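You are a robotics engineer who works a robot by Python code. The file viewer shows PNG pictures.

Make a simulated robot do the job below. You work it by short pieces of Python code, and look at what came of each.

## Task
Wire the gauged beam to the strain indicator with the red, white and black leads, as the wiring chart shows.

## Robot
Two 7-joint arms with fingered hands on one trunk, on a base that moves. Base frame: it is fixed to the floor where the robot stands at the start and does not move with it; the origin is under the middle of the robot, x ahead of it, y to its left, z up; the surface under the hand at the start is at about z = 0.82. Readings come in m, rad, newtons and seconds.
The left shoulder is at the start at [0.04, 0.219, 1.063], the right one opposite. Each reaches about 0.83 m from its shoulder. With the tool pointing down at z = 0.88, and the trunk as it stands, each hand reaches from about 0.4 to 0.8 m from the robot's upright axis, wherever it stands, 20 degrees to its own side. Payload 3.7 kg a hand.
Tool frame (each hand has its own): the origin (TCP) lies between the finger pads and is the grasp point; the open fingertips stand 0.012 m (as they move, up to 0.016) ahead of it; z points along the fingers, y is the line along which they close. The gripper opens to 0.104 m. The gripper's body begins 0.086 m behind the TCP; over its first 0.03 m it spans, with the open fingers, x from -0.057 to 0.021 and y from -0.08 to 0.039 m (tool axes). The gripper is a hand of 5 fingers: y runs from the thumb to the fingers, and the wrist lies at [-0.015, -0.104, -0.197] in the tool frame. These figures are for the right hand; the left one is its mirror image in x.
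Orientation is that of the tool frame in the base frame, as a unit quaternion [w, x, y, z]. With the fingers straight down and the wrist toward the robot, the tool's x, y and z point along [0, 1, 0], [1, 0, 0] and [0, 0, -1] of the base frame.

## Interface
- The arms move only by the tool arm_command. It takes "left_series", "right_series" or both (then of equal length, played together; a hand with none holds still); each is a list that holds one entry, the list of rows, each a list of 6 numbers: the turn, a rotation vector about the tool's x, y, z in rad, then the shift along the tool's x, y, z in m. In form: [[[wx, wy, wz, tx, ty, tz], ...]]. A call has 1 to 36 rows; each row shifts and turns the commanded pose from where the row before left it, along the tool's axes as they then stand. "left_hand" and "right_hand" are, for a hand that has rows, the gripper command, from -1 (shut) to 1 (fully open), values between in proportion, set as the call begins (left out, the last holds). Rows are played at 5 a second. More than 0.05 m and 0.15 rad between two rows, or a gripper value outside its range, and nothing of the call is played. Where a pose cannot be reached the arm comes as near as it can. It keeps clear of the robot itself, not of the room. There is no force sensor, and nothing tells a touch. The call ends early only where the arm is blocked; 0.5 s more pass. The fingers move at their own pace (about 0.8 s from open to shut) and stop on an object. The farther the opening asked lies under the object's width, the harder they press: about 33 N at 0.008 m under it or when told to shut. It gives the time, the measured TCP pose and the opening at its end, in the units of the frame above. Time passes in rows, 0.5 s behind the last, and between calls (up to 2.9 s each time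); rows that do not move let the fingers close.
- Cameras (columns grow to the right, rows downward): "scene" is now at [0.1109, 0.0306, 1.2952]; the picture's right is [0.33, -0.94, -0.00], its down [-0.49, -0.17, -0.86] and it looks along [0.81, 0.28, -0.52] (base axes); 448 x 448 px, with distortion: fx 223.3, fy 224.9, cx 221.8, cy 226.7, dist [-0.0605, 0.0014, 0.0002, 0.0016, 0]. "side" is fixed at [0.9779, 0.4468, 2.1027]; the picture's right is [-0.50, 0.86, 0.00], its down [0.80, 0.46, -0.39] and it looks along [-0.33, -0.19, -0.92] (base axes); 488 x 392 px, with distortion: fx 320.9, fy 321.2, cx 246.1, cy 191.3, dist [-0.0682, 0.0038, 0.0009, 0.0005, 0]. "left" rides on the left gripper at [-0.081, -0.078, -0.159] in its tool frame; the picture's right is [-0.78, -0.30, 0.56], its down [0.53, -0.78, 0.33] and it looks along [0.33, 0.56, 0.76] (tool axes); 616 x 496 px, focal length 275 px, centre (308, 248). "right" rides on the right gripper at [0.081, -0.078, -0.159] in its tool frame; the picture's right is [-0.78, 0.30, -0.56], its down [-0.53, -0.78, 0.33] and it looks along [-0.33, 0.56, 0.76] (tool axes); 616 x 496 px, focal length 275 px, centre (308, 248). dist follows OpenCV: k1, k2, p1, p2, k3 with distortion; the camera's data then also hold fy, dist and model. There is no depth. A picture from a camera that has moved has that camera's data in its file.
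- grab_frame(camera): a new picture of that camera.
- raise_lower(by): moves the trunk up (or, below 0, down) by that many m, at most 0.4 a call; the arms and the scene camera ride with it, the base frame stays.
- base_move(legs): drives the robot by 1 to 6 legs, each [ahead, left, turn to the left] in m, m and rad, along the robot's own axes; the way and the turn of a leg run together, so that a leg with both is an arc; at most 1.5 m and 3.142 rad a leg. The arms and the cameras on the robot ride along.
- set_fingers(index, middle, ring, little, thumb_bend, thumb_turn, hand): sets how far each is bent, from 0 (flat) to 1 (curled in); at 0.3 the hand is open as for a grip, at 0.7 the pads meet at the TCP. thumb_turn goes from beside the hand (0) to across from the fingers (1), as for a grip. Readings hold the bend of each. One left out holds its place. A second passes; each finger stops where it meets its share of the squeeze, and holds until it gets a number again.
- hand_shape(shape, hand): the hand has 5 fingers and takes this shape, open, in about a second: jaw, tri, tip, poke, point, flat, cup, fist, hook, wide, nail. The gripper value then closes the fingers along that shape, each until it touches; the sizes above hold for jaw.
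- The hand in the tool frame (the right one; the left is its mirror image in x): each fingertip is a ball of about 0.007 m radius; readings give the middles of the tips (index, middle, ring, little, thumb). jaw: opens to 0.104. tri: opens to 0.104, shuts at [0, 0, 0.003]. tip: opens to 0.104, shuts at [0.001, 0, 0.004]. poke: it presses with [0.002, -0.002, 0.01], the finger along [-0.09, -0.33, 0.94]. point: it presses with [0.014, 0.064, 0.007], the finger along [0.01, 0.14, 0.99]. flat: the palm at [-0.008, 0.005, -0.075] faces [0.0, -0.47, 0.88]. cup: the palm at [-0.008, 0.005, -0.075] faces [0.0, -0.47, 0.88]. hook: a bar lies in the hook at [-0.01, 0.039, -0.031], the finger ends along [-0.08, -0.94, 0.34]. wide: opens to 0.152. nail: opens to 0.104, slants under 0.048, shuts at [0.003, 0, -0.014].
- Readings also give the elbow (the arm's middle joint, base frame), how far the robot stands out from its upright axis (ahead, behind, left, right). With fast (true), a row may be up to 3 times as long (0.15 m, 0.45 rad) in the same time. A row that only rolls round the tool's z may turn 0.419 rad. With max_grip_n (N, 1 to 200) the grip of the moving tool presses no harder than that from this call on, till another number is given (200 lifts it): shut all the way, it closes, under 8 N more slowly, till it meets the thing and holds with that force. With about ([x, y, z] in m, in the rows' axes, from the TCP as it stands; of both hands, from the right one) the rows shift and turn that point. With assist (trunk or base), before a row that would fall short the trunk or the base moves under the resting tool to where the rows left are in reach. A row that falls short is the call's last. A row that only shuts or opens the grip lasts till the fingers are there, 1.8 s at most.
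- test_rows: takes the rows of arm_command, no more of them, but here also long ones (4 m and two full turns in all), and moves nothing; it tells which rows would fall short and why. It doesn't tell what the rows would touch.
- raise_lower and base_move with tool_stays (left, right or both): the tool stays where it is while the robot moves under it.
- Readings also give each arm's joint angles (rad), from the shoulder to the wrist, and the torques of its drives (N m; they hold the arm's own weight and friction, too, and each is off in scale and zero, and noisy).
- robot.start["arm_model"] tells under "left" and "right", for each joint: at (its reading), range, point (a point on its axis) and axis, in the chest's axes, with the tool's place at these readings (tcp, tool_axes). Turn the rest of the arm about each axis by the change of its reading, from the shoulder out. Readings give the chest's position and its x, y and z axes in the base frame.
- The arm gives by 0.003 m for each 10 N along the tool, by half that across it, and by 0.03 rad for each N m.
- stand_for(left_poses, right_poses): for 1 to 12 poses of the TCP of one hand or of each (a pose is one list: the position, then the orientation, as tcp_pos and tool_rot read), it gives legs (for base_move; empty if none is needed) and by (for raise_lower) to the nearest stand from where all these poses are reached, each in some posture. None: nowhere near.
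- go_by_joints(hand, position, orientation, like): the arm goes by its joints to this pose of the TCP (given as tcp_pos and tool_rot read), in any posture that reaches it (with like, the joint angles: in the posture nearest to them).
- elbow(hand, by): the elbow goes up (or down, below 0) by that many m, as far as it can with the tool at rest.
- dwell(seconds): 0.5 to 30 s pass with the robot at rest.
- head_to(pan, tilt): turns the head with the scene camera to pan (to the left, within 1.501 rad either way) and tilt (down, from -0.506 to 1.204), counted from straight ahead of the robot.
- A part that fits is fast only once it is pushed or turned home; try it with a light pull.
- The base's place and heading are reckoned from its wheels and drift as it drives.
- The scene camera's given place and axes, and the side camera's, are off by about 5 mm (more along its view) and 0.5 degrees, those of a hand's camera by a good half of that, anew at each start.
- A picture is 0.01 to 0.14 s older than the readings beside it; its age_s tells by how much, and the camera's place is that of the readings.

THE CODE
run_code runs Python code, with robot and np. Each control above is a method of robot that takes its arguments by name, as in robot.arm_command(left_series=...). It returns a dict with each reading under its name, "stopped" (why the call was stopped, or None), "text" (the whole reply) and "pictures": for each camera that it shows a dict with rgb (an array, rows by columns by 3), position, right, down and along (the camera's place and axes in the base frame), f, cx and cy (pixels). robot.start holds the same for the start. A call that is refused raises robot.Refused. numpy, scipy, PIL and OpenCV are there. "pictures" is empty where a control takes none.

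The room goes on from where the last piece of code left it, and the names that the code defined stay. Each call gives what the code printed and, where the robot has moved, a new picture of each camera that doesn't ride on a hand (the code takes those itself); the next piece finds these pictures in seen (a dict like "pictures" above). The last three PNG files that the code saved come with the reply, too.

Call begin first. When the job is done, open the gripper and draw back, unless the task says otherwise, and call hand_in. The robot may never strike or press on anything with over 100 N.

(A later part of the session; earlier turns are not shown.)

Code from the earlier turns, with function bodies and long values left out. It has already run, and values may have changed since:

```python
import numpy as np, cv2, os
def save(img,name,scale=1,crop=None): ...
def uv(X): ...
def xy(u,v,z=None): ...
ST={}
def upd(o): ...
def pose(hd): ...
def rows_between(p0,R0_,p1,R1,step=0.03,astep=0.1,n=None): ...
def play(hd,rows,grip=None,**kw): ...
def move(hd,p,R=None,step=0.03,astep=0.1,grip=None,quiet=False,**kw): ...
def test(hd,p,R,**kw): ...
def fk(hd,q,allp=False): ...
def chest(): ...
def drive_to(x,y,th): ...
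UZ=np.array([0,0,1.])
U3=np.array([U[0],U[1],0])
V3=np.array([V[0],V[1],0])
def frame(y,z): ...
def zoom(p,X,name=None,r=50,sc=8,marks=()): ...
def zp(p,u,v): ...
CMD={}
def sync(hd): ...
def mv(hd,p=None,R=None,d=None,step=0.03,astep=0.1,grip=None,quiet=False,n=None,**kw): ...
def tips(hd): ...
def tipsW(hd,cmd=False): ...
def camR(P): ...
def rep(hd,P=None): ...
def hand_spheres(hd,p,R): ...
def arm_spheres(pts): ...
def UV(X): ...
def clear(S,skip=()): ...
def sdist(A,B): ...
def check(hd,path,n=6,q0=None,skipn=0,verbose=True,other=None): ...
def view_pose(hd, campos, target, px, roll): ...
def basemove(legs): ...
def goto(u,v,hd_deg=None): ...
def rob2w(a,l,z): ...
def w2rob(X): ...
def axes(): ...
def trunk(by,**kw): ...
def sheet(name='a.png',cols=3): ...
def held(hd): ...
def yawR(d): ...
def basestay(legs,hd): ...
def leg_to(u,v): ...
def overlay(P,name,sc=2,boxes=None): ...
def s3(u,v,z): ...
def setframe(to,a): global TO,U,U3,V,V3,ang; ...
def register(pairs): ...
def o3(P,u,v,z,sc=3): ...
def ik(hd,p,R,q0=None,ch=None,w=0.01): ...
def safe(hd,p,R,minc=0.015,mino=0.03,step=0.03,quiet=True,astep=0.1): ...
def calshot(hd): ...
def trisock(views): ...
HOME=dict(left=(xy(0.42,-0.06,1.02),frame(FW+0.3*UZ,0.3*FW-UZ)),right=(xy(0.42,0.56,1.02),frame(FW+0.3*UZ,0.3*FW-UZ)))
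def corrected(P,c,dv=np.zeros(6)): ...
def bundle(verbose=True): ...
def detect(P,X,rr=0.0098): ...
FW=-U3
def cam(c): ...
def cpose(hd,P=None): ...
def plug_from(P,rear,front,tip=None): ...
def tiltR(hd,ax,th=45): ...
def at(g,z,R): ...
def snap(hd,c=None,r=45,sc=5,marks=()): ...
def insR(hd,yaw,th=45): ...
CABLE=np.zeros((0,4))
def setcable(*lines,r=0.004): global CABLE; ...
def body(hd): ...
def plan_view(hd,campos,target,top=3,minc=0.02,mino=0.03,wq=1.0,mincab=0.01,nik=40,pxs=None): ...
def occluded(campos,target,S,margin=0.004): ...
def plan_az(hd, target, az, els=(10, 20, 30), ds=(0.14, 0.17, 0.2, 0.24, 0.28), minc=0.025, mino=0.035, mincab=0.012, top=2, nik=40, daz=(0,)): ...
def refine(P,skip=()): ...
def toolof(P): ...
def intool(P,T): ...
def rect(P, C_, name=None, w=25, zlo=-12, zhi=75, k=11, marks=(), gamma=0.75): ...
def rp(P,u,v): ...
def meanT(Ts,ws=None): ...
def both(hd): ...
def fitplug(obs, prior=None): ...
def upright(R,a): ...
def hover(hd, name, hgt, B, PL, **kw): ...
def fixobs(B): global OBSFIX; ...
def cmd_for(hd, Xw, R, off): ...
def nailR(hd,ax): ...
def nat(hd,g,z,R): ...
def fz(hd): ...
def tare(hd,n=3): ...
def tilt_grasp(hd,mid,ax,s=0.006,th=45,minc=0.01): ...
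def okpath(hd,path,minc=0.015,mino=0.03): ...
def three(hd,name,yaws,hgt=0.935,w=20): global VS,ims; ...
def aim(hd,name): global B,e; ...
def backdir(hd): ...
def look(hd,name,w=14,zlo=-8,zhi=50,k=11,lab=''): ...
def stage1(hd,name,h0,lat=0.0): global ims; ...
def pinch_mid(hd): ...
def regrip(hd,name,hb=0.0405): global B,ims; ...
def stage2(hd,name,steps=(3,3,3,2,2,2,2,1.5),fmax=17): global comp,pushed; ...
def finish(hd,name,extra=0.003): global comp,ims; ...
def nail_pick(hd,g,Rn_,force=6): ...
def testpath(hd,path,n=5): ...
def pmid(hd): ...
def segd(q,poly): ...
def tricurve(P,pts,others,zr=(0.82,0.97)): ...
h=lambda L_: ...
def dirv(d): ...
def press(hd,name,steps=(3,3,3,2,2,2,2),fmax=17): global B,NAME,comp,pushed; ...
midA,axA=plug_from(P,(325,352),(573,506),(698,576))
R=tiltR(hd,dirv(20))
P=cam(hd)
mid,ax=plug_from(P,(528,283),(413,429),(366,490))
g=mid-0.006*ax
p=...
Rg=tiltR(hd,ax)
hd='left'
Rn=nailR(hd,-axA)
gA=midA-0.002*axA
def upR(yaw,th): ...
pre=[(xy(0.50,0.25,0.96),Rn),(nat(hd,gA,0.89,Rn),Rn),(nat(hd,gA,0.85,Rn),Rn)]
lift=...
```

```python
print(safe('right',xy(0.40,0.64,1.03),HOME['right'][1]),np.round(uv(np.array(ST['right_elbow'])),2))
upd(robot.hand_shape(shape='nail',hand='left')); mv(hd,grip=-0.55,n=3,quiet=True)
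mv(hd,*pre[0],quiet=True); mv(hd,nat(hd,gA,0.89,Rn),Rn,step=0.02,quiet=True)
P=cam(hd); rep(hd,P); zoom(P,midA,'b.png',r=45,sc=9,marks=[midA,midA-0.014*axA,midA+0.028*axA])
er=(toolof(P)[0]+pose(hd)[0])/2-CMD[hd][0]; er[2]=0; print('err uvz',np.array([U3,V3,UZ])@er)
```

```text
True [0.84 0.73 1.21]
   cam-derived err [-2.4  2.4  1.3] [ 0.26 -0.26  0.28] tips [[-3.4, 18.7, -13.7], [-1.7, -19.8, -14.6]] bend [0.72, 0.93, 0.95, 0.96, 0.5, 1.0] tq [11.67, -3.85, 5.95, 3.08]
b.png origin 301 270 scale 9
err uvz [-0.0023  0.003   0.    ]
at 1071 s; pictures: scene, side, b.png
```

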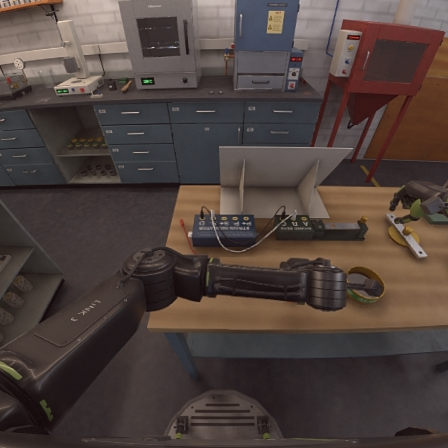

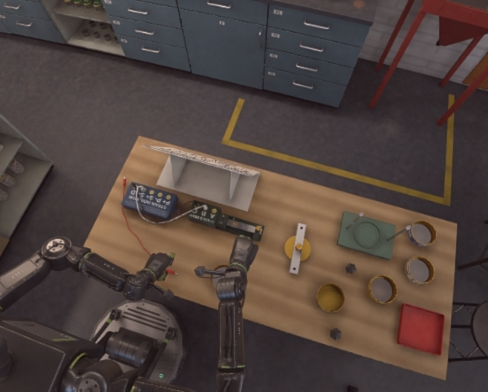

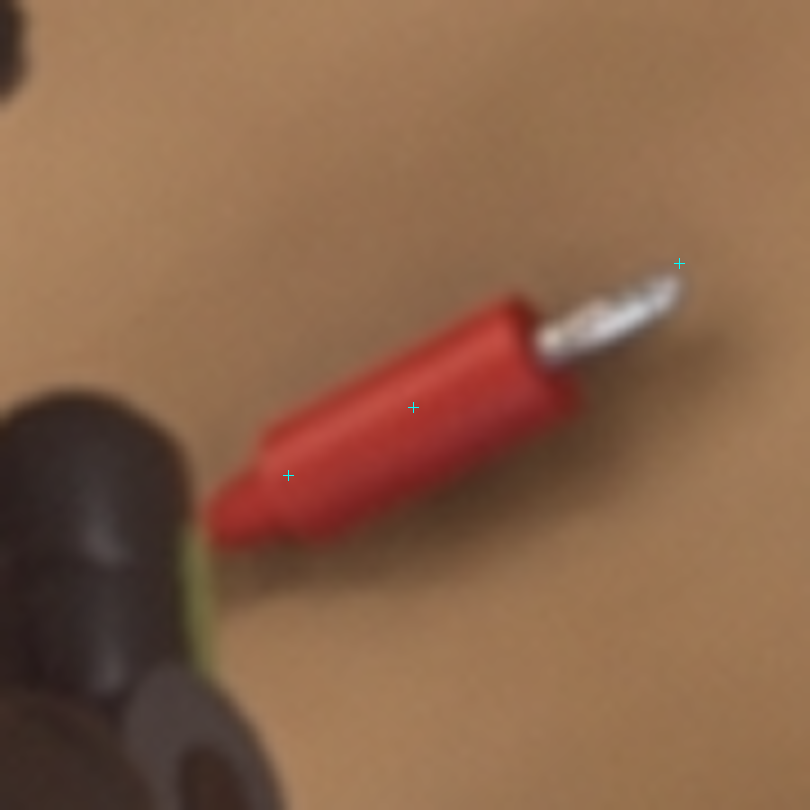

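```python
m2,a2=plug_from(P,(290,490),(545,349),(684,280))
ims=[]; nail_pick(hd,m2-0.001*a2-0.7*er,Rn,force=8); sheet('c.png')
if held(hd):
    ims=[]
    for p,R in lift[:4]:
        o=mv(hd,p-0.015*U3,R,step=0.012,astep=0.06,quiet=True)
        ims.append(cv2.resize(cam('side')['rgb'][130:310,30:210],None,fx=3,fy=3,interpolation=cv2.INTER_CUBIC)); print(held(hd),np.round(ST['left_joint angles'],2),np.round(uv(np.array(ST['left_elbow'])),2))
        if not held(hd) or o.get('stopped'): break
    sheet(cols=2); save(cam('scene'),'b.png',3,(30,100,350,400))
```

```text
plug mid uv [0.531 0.389 0.826] len 0.0280 pin 0.0140 dir (0=fwd,+left) -94.5
   cam-derived err [-3.3  1.6  0.3] [ 0.22 -0.2   0.16] tips [[-3.4, 18.7, -13.7], [-1.7, -19.8, -14.6]] bend [0.72, 0.93, 0.95, 0.96, 0.5, 1.0] tq [11.93, -5.16, 5.4, 4.04]
  z 0.829 F [ 1.1 -0.9  2.2]
   cam-derived err [-2.3  2.3  0.5] [ 0.25 -0.16  0.26] tips [[-3.8, 7.9, -13.0], [-3.7, -13.0, -15.0]] bend [0.75, 1.0, 1.0, 1.0, 0.5, 1.0] tq [10.85, -5.5, 5.51, 3.62]
   cam-derived err [-2.7  1.6  0.6] [ 0.28 -0.18  0.29] tips [[-4.8, 7.1, -11.5], [-3.7, -13.0, -15.0]] bend [0.75, 1.0, 1.0, 1.0, 0.5, 1.0] tq [11.44, -4.97, 5.48, 3.32]
held True
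True [ 1.03  0.19 -1.4   1.99  0.47 -1.53  1.52] [ 0.61 -0.07  1.04]
True [ 1.02  0.73 -1.06  2.27  1.08 -1.08  1.17] [ 0.67 -0.23  1.08]
True [ 0.98  0.97 -0.77  2.12  1.93 -0.99  0.66] [ 0.72 -0.28  1.11]
True [ 1.06  0.96 -0.66  2.03  2.2  -1.    0.75] [ 0.71 -0.28  1.12]
at 1091 s; pictures: scene, side, c.png, a.png, b.png
```

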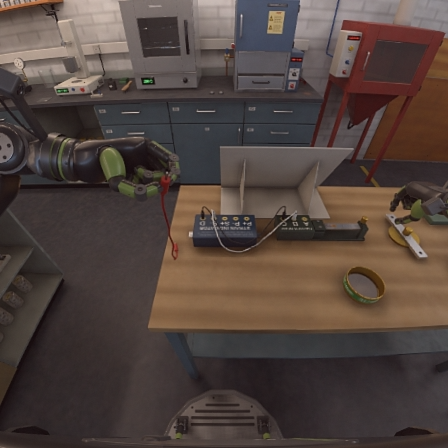

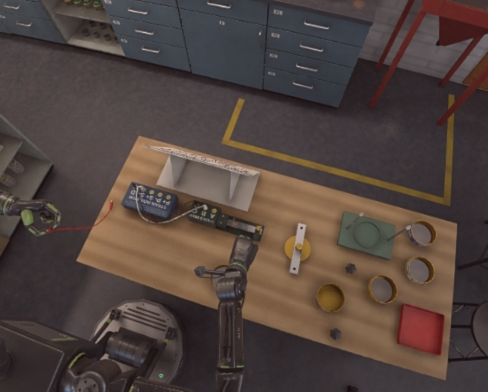

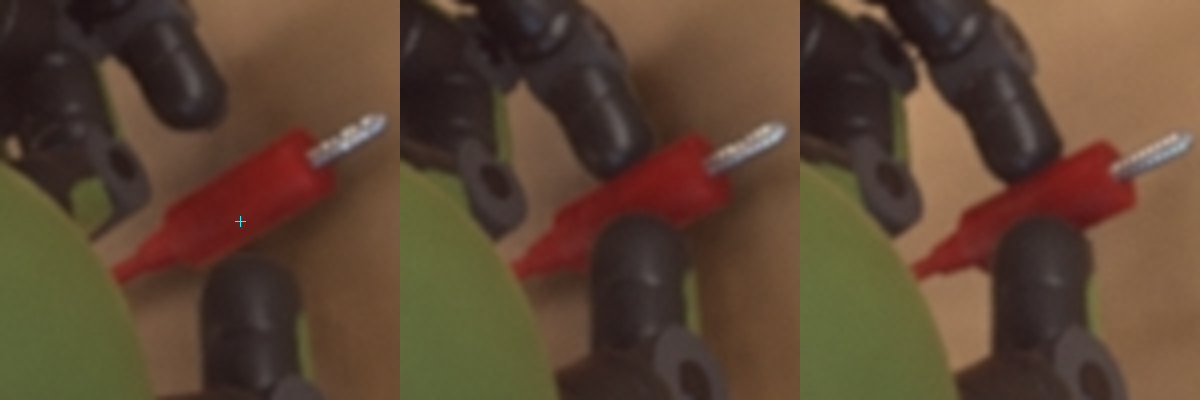

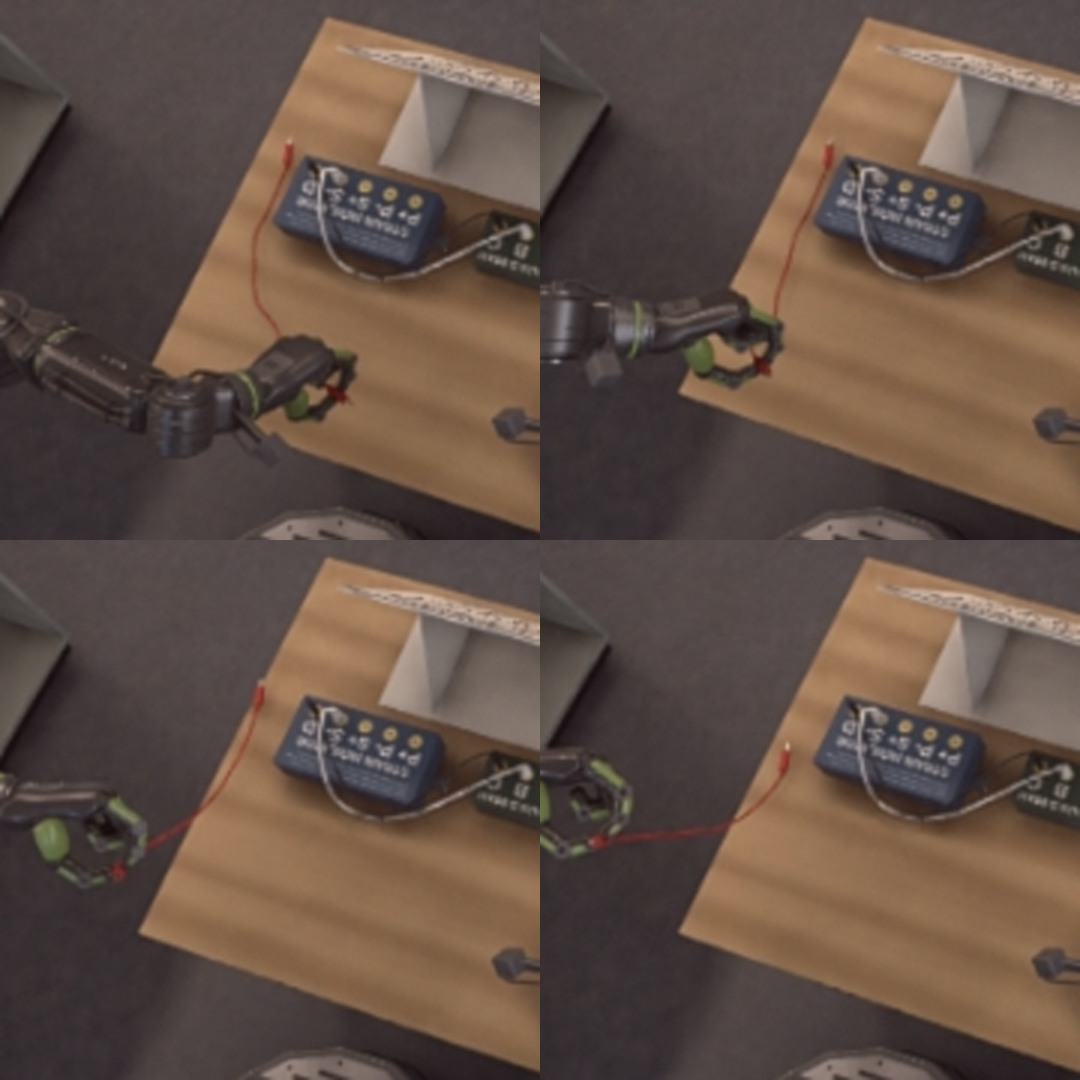

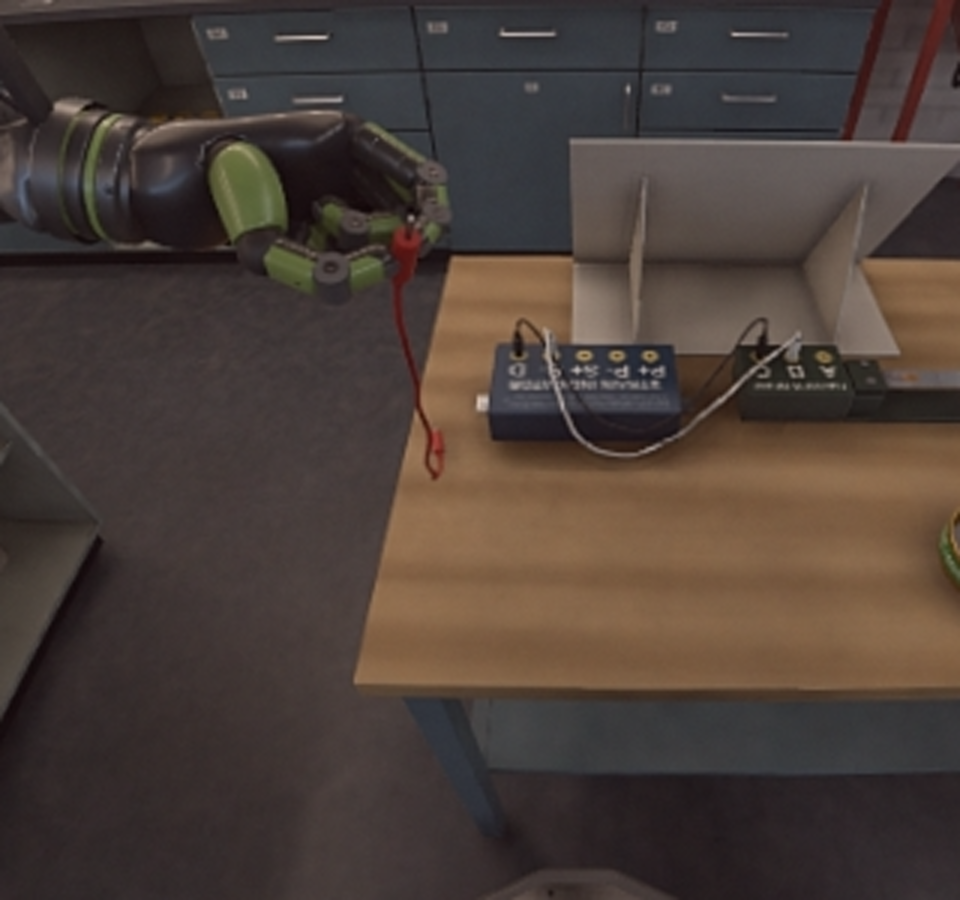

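```python
path=[(xy(0.575,0.22,1.22),upR(-30,70)),(xy(0.58,0.31,1.21),upR(-20,70)),(xy(0.575,0.39,1.16),upR(-10,65))]
check(hd,path)
if okpath(hd,path) and testpath(hd,path):
    ims=[]
    for p,R in path:
        o=mv(hd,p,R,step=0.012,astep=0.06,quiet=True)
        ims.append(cv2.resize(cam('side')['rgb'][130:310,40:220],None,fx=3,fy=3,interpolation=cv2.INTER_CUBIC)); print(held(hd),np.round(ST['left_joint angles'],2),np.round(uv(np.array(ST['left_elbow'])),2))
        if not held(hd) or o.get('stopped'): break
    sheet(cols=3); save(cam('scene'),'b.png',3,(100,100,440,400))
```

```text
leg: clear (0.3281, 'table', 20) other 0.283 ikerr 0.0000 margin 0.35 q [ 1.2   0.76 -0.85  2.16  1.75 -0.81  1.21]
  leg: clear (0.2803, 'table', 21) other 0.209 ikerr 0.0000 margin 0.27 q [ 1.24  0.48 -0.99  2.24  1.06 -0.89  1.84]
  leg: clear (0.2199, 'table', 21) other 0.129 ikerr 0.0000 margin 0.27 q [ 1.19  0.17 -1.14  2.17  0.58 -1.16  2.08]
every row is in reach
True [ 1.24  0.79 -0.9   2.17  1.78 -0.77  1.21] [ 0.66 -0.24  1.14]
True [ 1.31  0.52 -1.06  2.24  1.05 -0.82  1.89] [ 0.61 -0.17  1.14]
True [ 1.26  0.2  -1.2   2.17  0.59 -1.11  2.16] [ 0.58 -0.08  1.12]
at 1097 s; pictures: scene, side, a.png, b.png
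```

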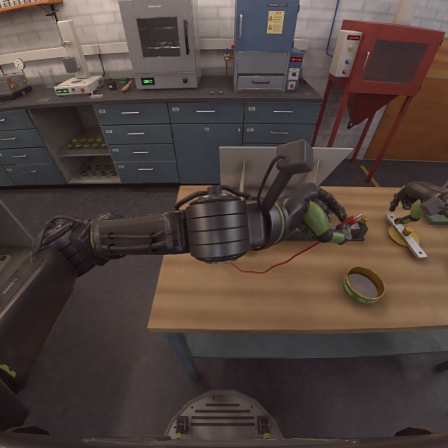

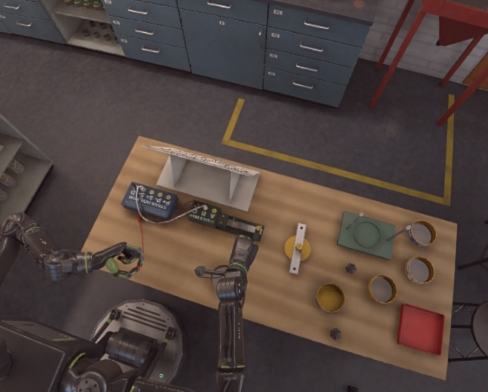

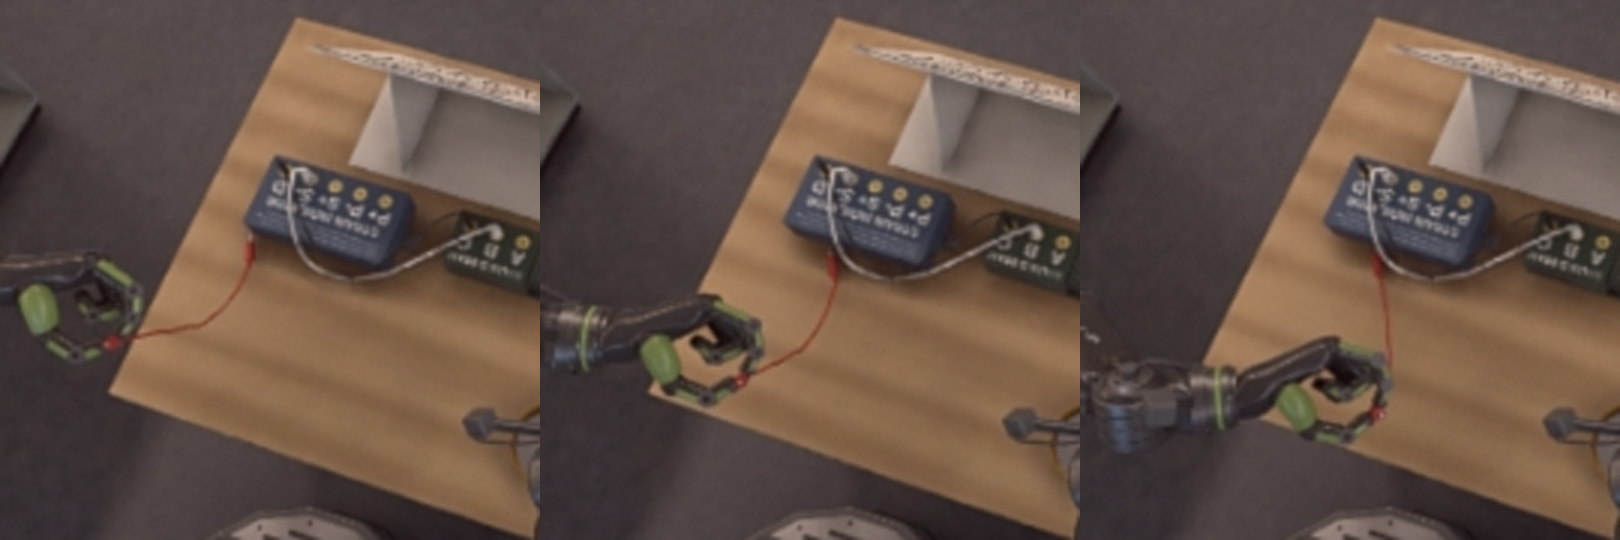

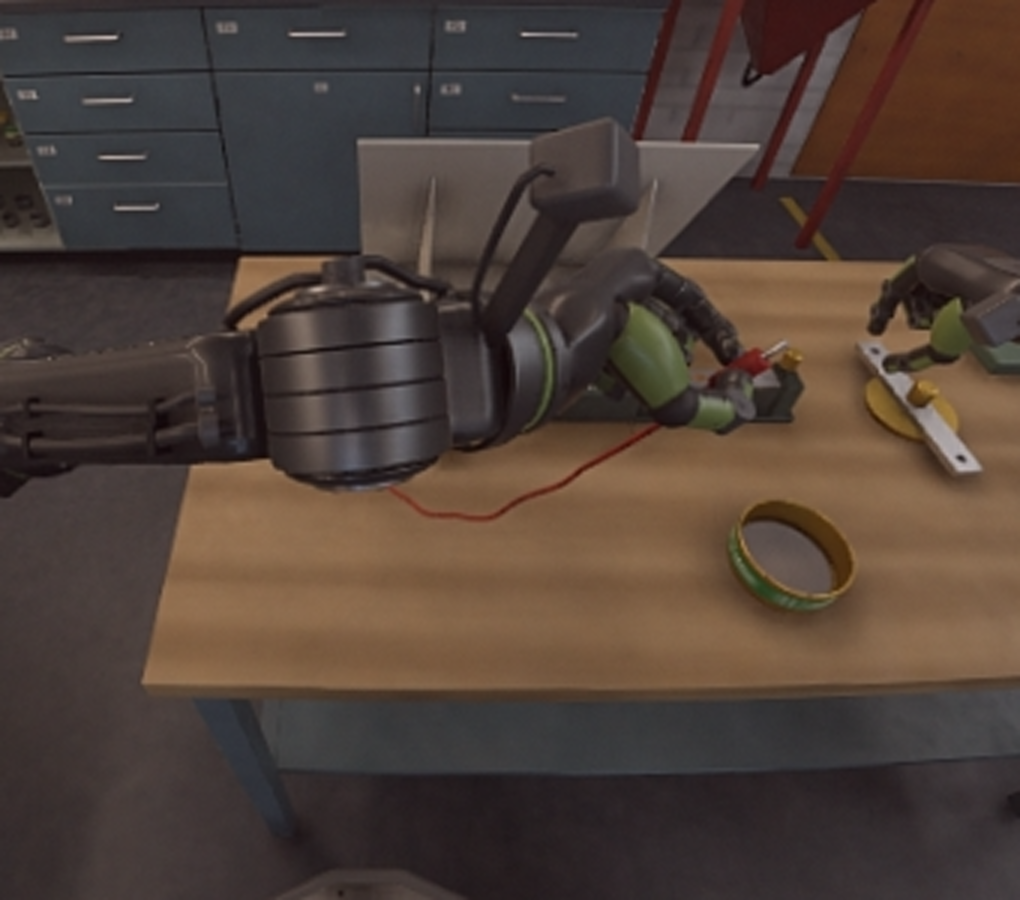

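```python
path=[(xy(0.61,0.33,1.19),upR(-30,68)),(xy(0.655,0.28,1.21),upR(-48,72)),(xy(0.675,0.25,1.22),upR(-55,72))]
check(hd,path)
for p,R in path: print(np.round([np.r_[uv(s[:3]),s[3]] for s in hand_spheres(hd,p,R)][-3:-1],3).tolist())
if okpath(hd,path) and testpath(hd,path):
    ims=[]
    for p,R in path:
        o=mv(hd,p,R,step=0.012,astep=0.06,quiet=True)
        ims.append(cv2.resize(cam('side')['rgb'][130:310,40:220],None,fx=3,fy=3,interpolation=cv2.INTER_CUBIC)); print(held(hd),np.round(ST['left_joint angles'],2),np.round(uv(np.array(ST['left_elbow'])),2))
        if not held(hd) or o.get('stopped'): break
    sheet(cols=3); save(cam('scene'),'b.png',3,(100,100,440,400))
```

```text
leg: clear (0.2491, 'table', 21) other 0.139 ikerr 0.0000 margin 0.30 q [ 1.3   0.48 -1.11  2.2   1.22 -0.75  1.67]
  leg: clear (0.2821, 'table', 21) other 0.188 ikerr 0.0000 margin 0.31 q [ 1.19  0.55 -0.94  2.17  1.86 -0.81  1.08]
  leg: clear (0.2754, 'table', 21) other 0.188 ikerr 0.0000 margin 0.34 q [ 1.14  0.56 -0.83  2.17  2.03 -0.95  0.95]
[[0.606, 0.115, 1.25, 0.048], [0.621, 0.178, 1.334, 0.028]]
[[0.582, 0.074, 1.257, 0.048], [0.611, 0.125, 1.345, 0.028]]
[[0.577, 0.055, 1.267, 0.048], [0.613, 0.102, 1.355, 0.028]]
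every row is in reach
True [ 1.34  0.48 -1.16  2.2   1.21 -0.7   1.7 ] [ 0.6  -0.16  1.15]
True [ 1.27  0.58 -1.02  2.17  1.91 -0.74  1.06] [ 0.62 -0.19  1.13]
True [ 1.22  0.6  -0.92  2.16  2.1  -0.86  0.91] [ 0.63 -0.19  1.12]
at 1102 s; pictures: scene, side, a.png, b.png
```

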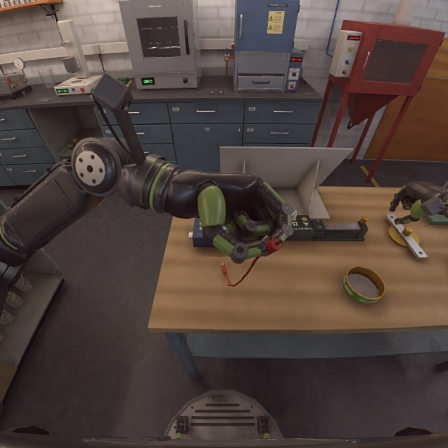

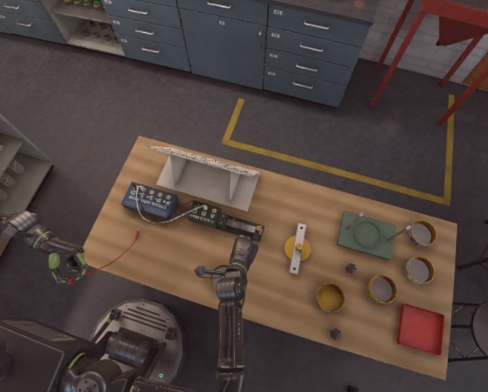

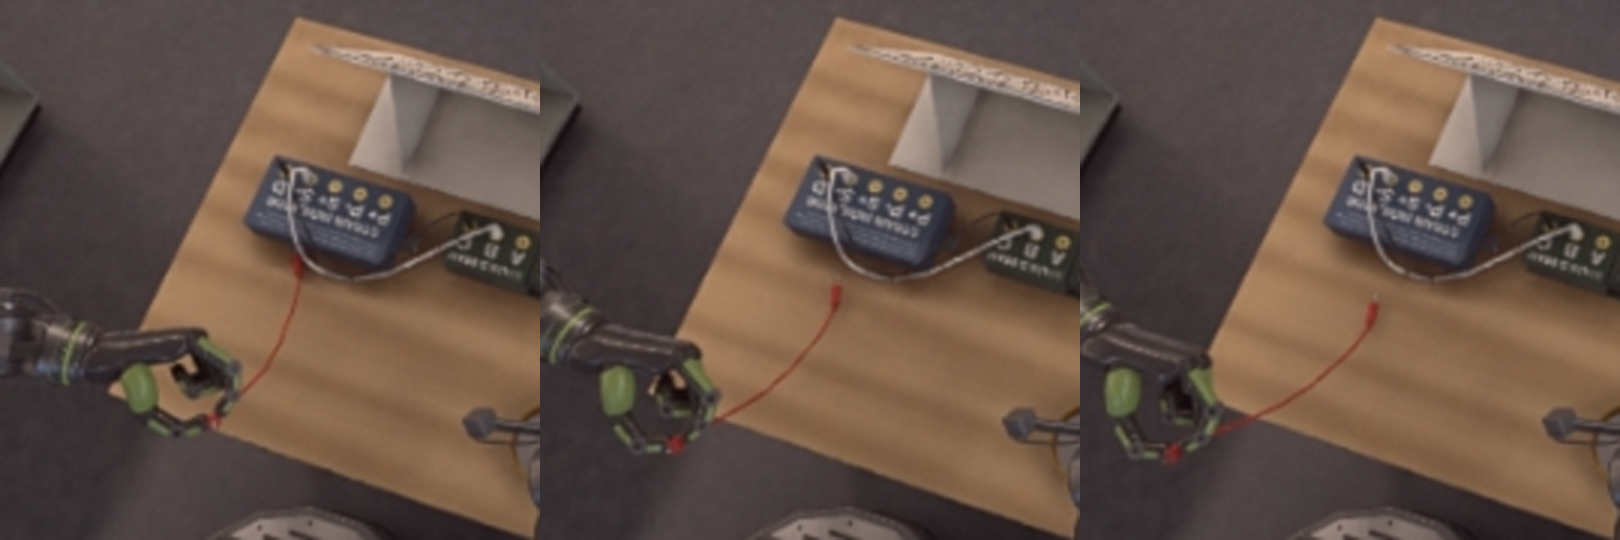

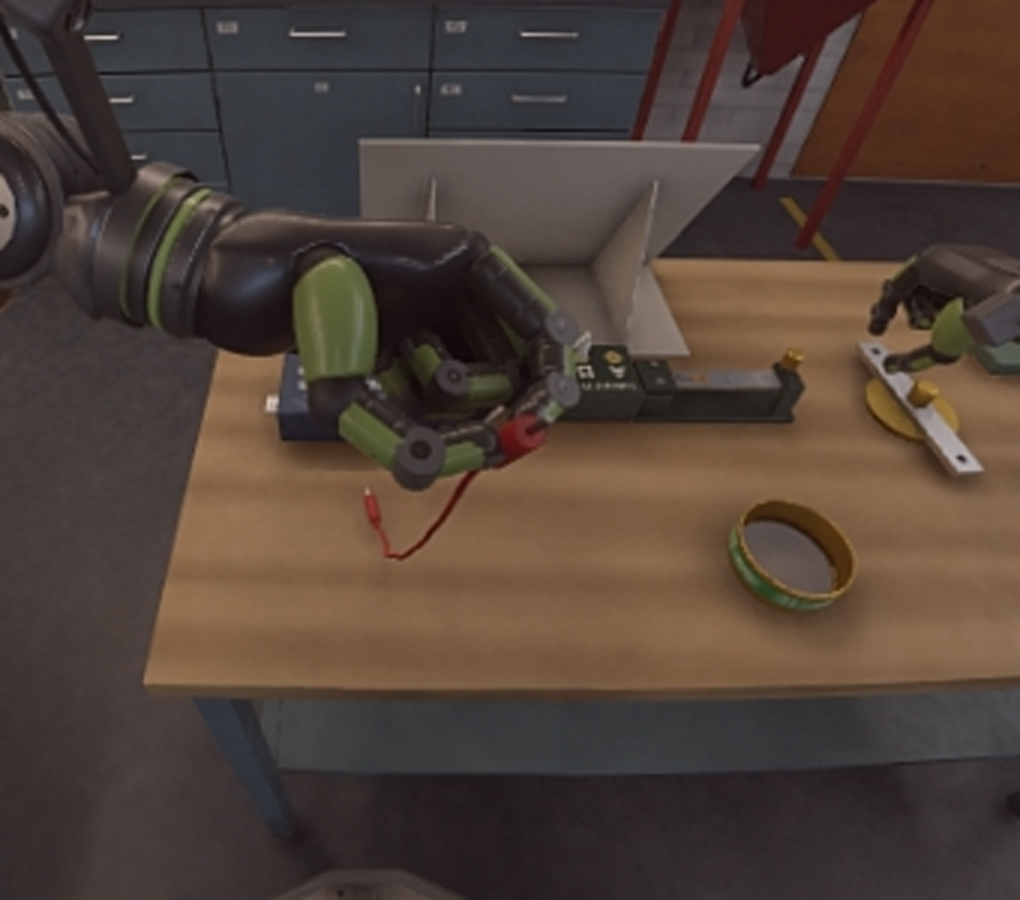

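```python
g2=xy(0.535,0.42,0.826); R3=upR(-12,10)
path=[(xy(0.65,0.35,1.16),upR(-35,65)),(xy(0.62,0.44,1.07),upR(-22,55)),(xy(0.585,0.48,0.97),upR(-15,40)),(xy(0.555,0.46,0.89),upR(-12,25)),(nat(hd,g2,0.85,R3),R3)]
check(hd,path); check(hd,path[-1:]+[(nat(hd,g2,0.83,R3),R3)],skipn=2,verbose=False)
print(np.round([np.r_[uv(s[:3]),s[3]] for s in hand_spheres(hd,nat(hd,g2,0.83,R3),R3)][:7],3))
if okpath(hd,path,minc=0.0) and testpath(hd,path):
    ims=[]
    for p,R in path:
        o=mv(hd,p,R,step=0.012,astep=0.06,quiet=True)
        ims.append(cv2.resize(cam('side')['rgb'][150:330,60:240],None,fx=3,fy=3,interpolation=cv2.INTER_CUBIC)); print(held(hd),np.round(ST['left_joint angles'],2),np.round(uv(np.array(ST['left_elbow'])),2))
        if not held(hd) or o.get('stopped'): break
    sheet(cols=3); save(cam('scene'),'b.png',3,(100,100,440,400)); save(cam(hd),'c.png',1.5)
```

```text
leg: clear (0.2672, 'table', 21) other 0.163 ikerr 0.0000 margin 0.27 q [ 1.26  0.39 -1.17  2.24  1.14 -0.78  1.66]
  leg: clear (0.1995, 'table', 21) other 0.121 ikerr 0.0000 margin 0.29 q [ 1.15  0.07 -1.35  2.04  0.59 -1.03  1.89]
  leg: clear (0.1146, 'sieve', 0) other 0.123 ikerr 0.0000 margin 0.28 q [ 1.14 -0.13 -1.53  1.74  0.45 -1.13  1.9 ]
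  leg: clear (0.0592, 'table', 1) other 0.119 ikerr 0.0000 margin 0.22 q [ 1.1  -0.19 -1.63  1.55  0.44 -1.21  1.79]
  leg: clear (0.0044, 'table', 1) other 0.123 ikerr 0.0000 margin 0.19 q [ 1.04 -0.21 -1.65  1.43  0.41 -1.33  1.59]
[[0.521 0.424 0.813 0.008]
 [0.549 0.418 0.813 0.009]
 [0.507 0.422 0.84  0.011]
 [0.5   0.419 0.865 0.012]
 [0.508 0.401 0.852 0.018]
 [0.508 0.378 0.856 0.017]
 [0.562 0.41  0.84  0.012]]
every row is in reach
True [ 1.36  0.42 -1.26  2.24  1.13 -0.69  1.74] [ 0.59 -0.14  1.15]
True [ 1.25  0.08 -1.42  2.03  0.59 -0.98  2.  ] [ 0.58 -0.03  1.11]
True [ 1.22 -0.13 -1.57  1.74  0.48 -1.1   1.97] [0.59 0.03 1.09]
True [ 1.13 -0.19 -1.63  1.56  0.46 -1.21  1.81] [0.6  0.05 1.07]
True [ 1.03 -0.21 -1.63  1.44  0.4  -1.34  1.58] [0.62 0.06 1.04]
at 1114 s; pictures: scene, side, a.png, b.png, c.png
```

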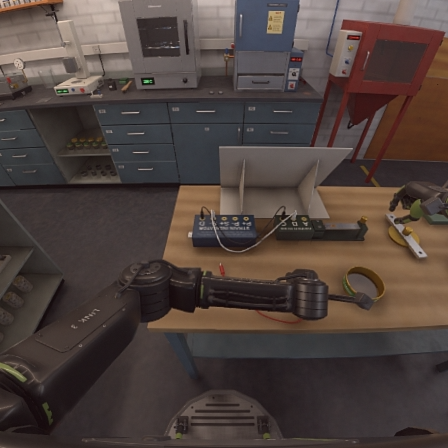

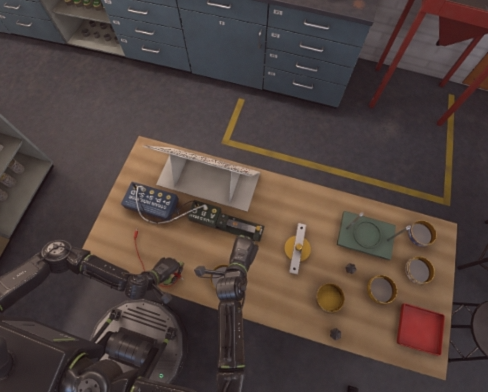

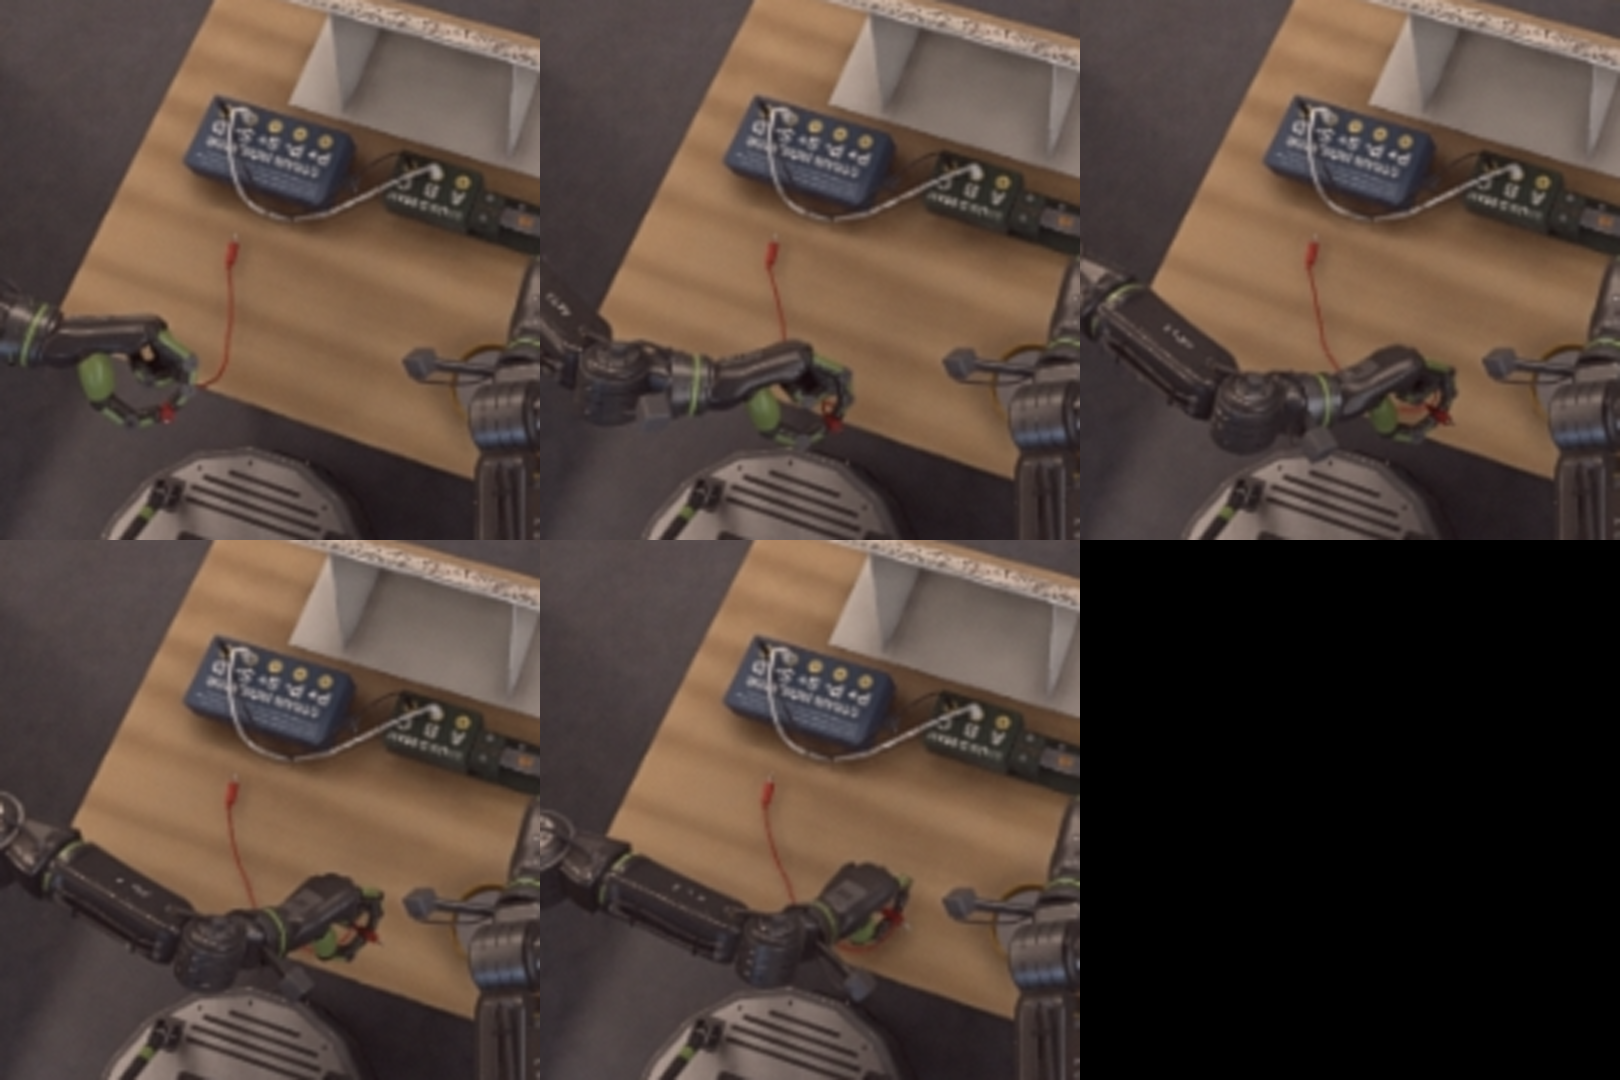

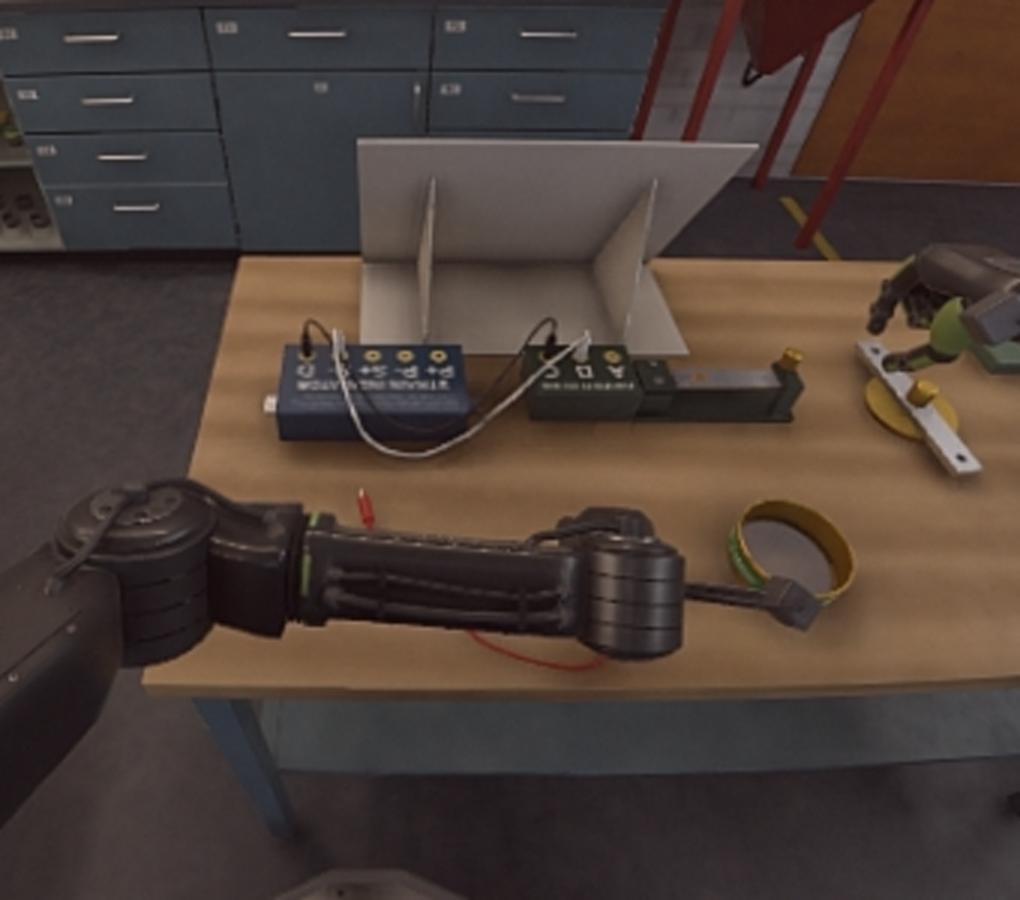

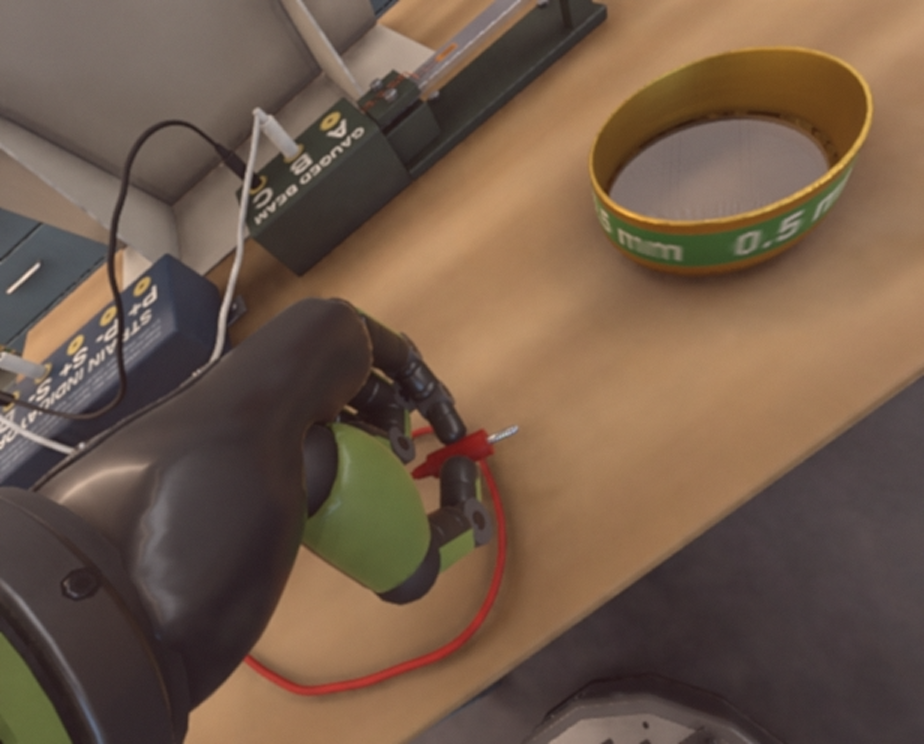

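```python
g2=xy(0.44,0.425,0.826); R3=upR(5,12)
path=[(xy(0.53,0.45,0.90),upR(-10,28)),(xy(0.46,0.47,0.90),upR(5,30)),(nat(hd,g2,0.855,R3),R3)]
check(hd,path)
if okpath(hd,path,minc=0.0) and testpath(hd,path):
    ims=[]
    for p,R in path:
        o=mv(hd,p,R,step=0.012,astep=0.06,quiet=True)
        ims.append(cam(hd)['rgb']); print(held(hd),np.round(ST['left_joint angles'],2))
        if not held(hd) or o.get('stopped'): break
    sheet(cols=3); save(cam('scene'),'b.png',3,(100,100,440,400))
```

```text
leg: clear (0.0152, 'table', 1) other 0.112 ikerr 0.0000 margin 0.21 q [ 1.02 -0.13 -1.5   1.56  0.39 -1.2   1.7 ]
  leg: clear (0.0688, 'sieve', 1) other 0.064 ikerr 0.0000 margin 0.13 q [ 1.09 -0.27 -1.51  1.25  0.36 -1.18  1.89]
  leg: clear (0.0094, 'table', 1) other 0.068 ikerr 0.0001 margin 0.06 q [ 1.1  -0.34 -1.59  1.03  0.46 -1.25  1.68]
every row is in reach
True [ 1.04 -0.14 -1.51  1.56  0.4  -1.21  1.72]
True [ 1.09 -0.27 -1.49  1.25  0.35 -1.19  1.88]
True [ 1.1  -0.34 -1.57  1.03  0.45 -1.26  1.68]
at 1119 s; pictures: scene, side, a.png, b.png
```

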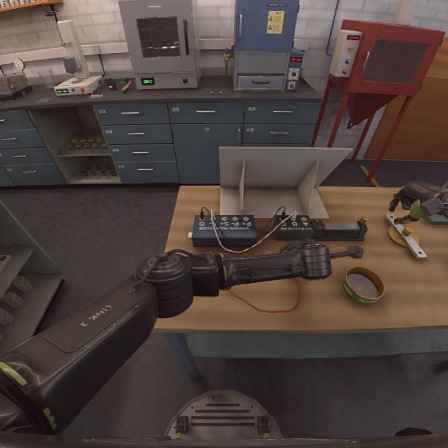

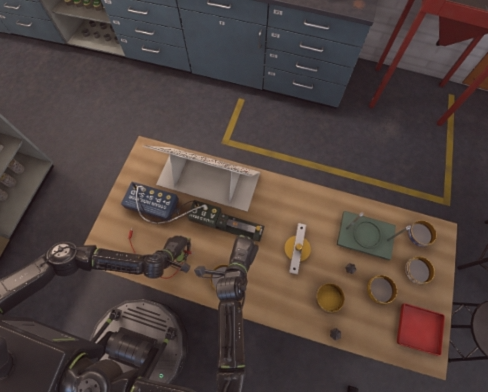

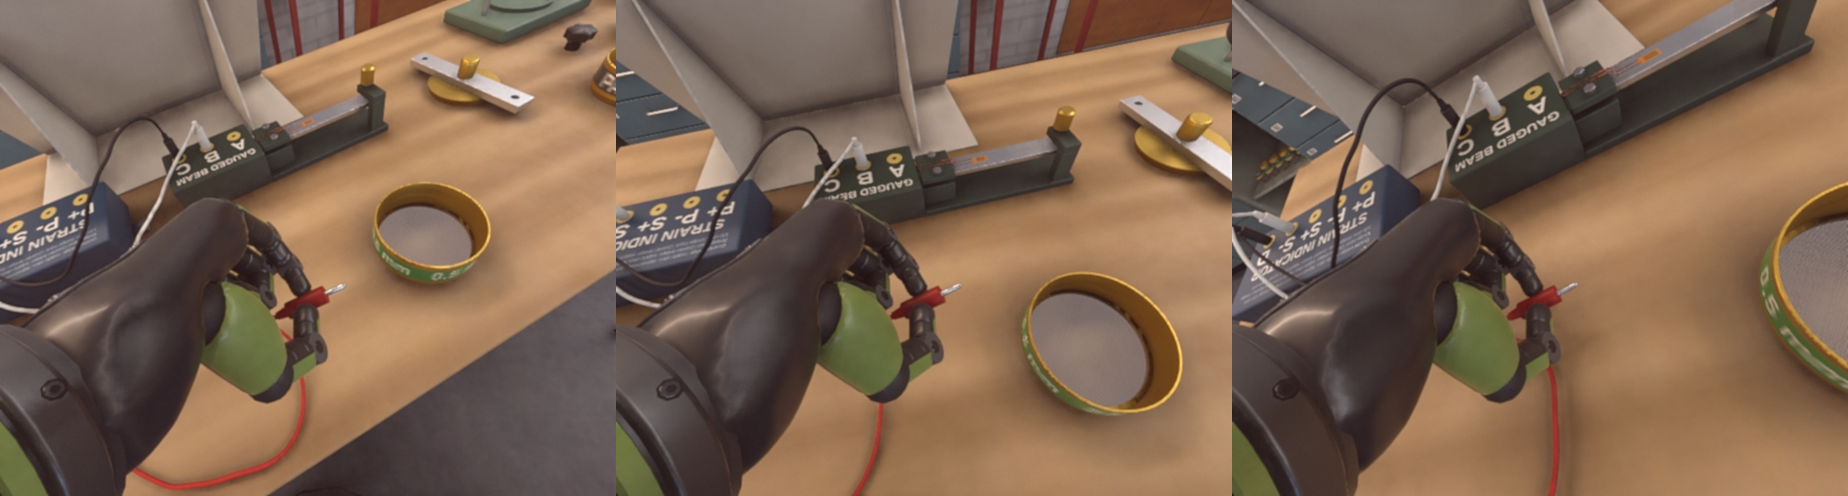

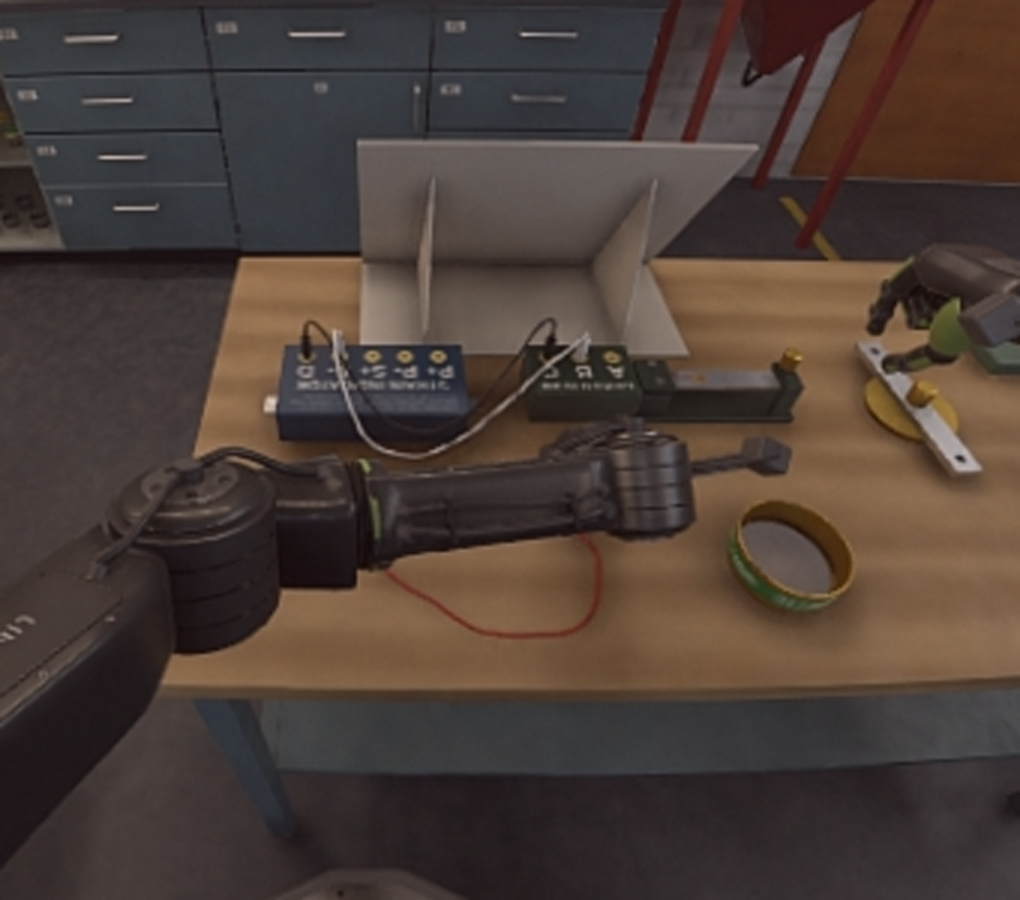

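```python
g2=xy(0.425,0.385,0.826); R3=upR(35,6)
path=[(nat(hd,g2,0.852,R3),R3),(nat(hd,g2,0.829,R3),R3)]
check(hd,path)
if okpath(hd,path[:1],minc=0.0) and testpath(hd,path):
    mv(hd,*path[0],step=0.01,astep=0.05,quiet=True); mv(hd,nat(hd,g2,0.838,R3),step=0.006,quiet=True); tare(hd); ims=[cam(hd)['rgb']]
    for z in [0.834,0.832,0.830,0.8285]:
        mv(hd,nat(hd,g2,z,R3),step=0.006,quiet=True); f=fz(hd); print(z,np.round(f,1))
        if f[2]>1.7: break
    mv(hd,grip=-0.45,n=4,quiet=True)
    mv(hd,d=0.04*UZ,step=0.01,quiet=True); ims.append(cam(hd)['rgb']); sheet('c.png',cols=2)
    print(safe(hd,xy(0.48,0.15,0.99),frame(FW,-UZ)),safe(hd,xy(0.42,-0.22,1.04),HOME['left'][1]))
    upd(robot.hand_shape(shape='tip',hand='left')); mv('left',grip=-0.5,n=3,quiet=True)
    print(safe('right',xy(0.42,0.43,0.95),frame(yawR(20)@FW,-UZ)),np.round(ST['right_joint angles'],2),np.round(uv(np.array(ST['right_elbow'])),2))
    P=cam('right'); save(P,'a.png',2); zoom(P,g2,'b.png',r=45,sc=9)
```

```text
leg: clear (0.0064, 'table', 1) other 0.106 ikerr 0.0178 margin 0.01 q [ 1.11 -0.39 -1.57  0.92  0.48 -1.55  2.  ]
  leg: clear (-0.0166, 'table', 1) other 0.117 ikerr 0.0205 margin 0.01 q [ 1.05 -0.39 -1.57  0.88  0.43 -1.5   2.  ]
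at 1119 s; pictures: none, as the robot has not moved
```

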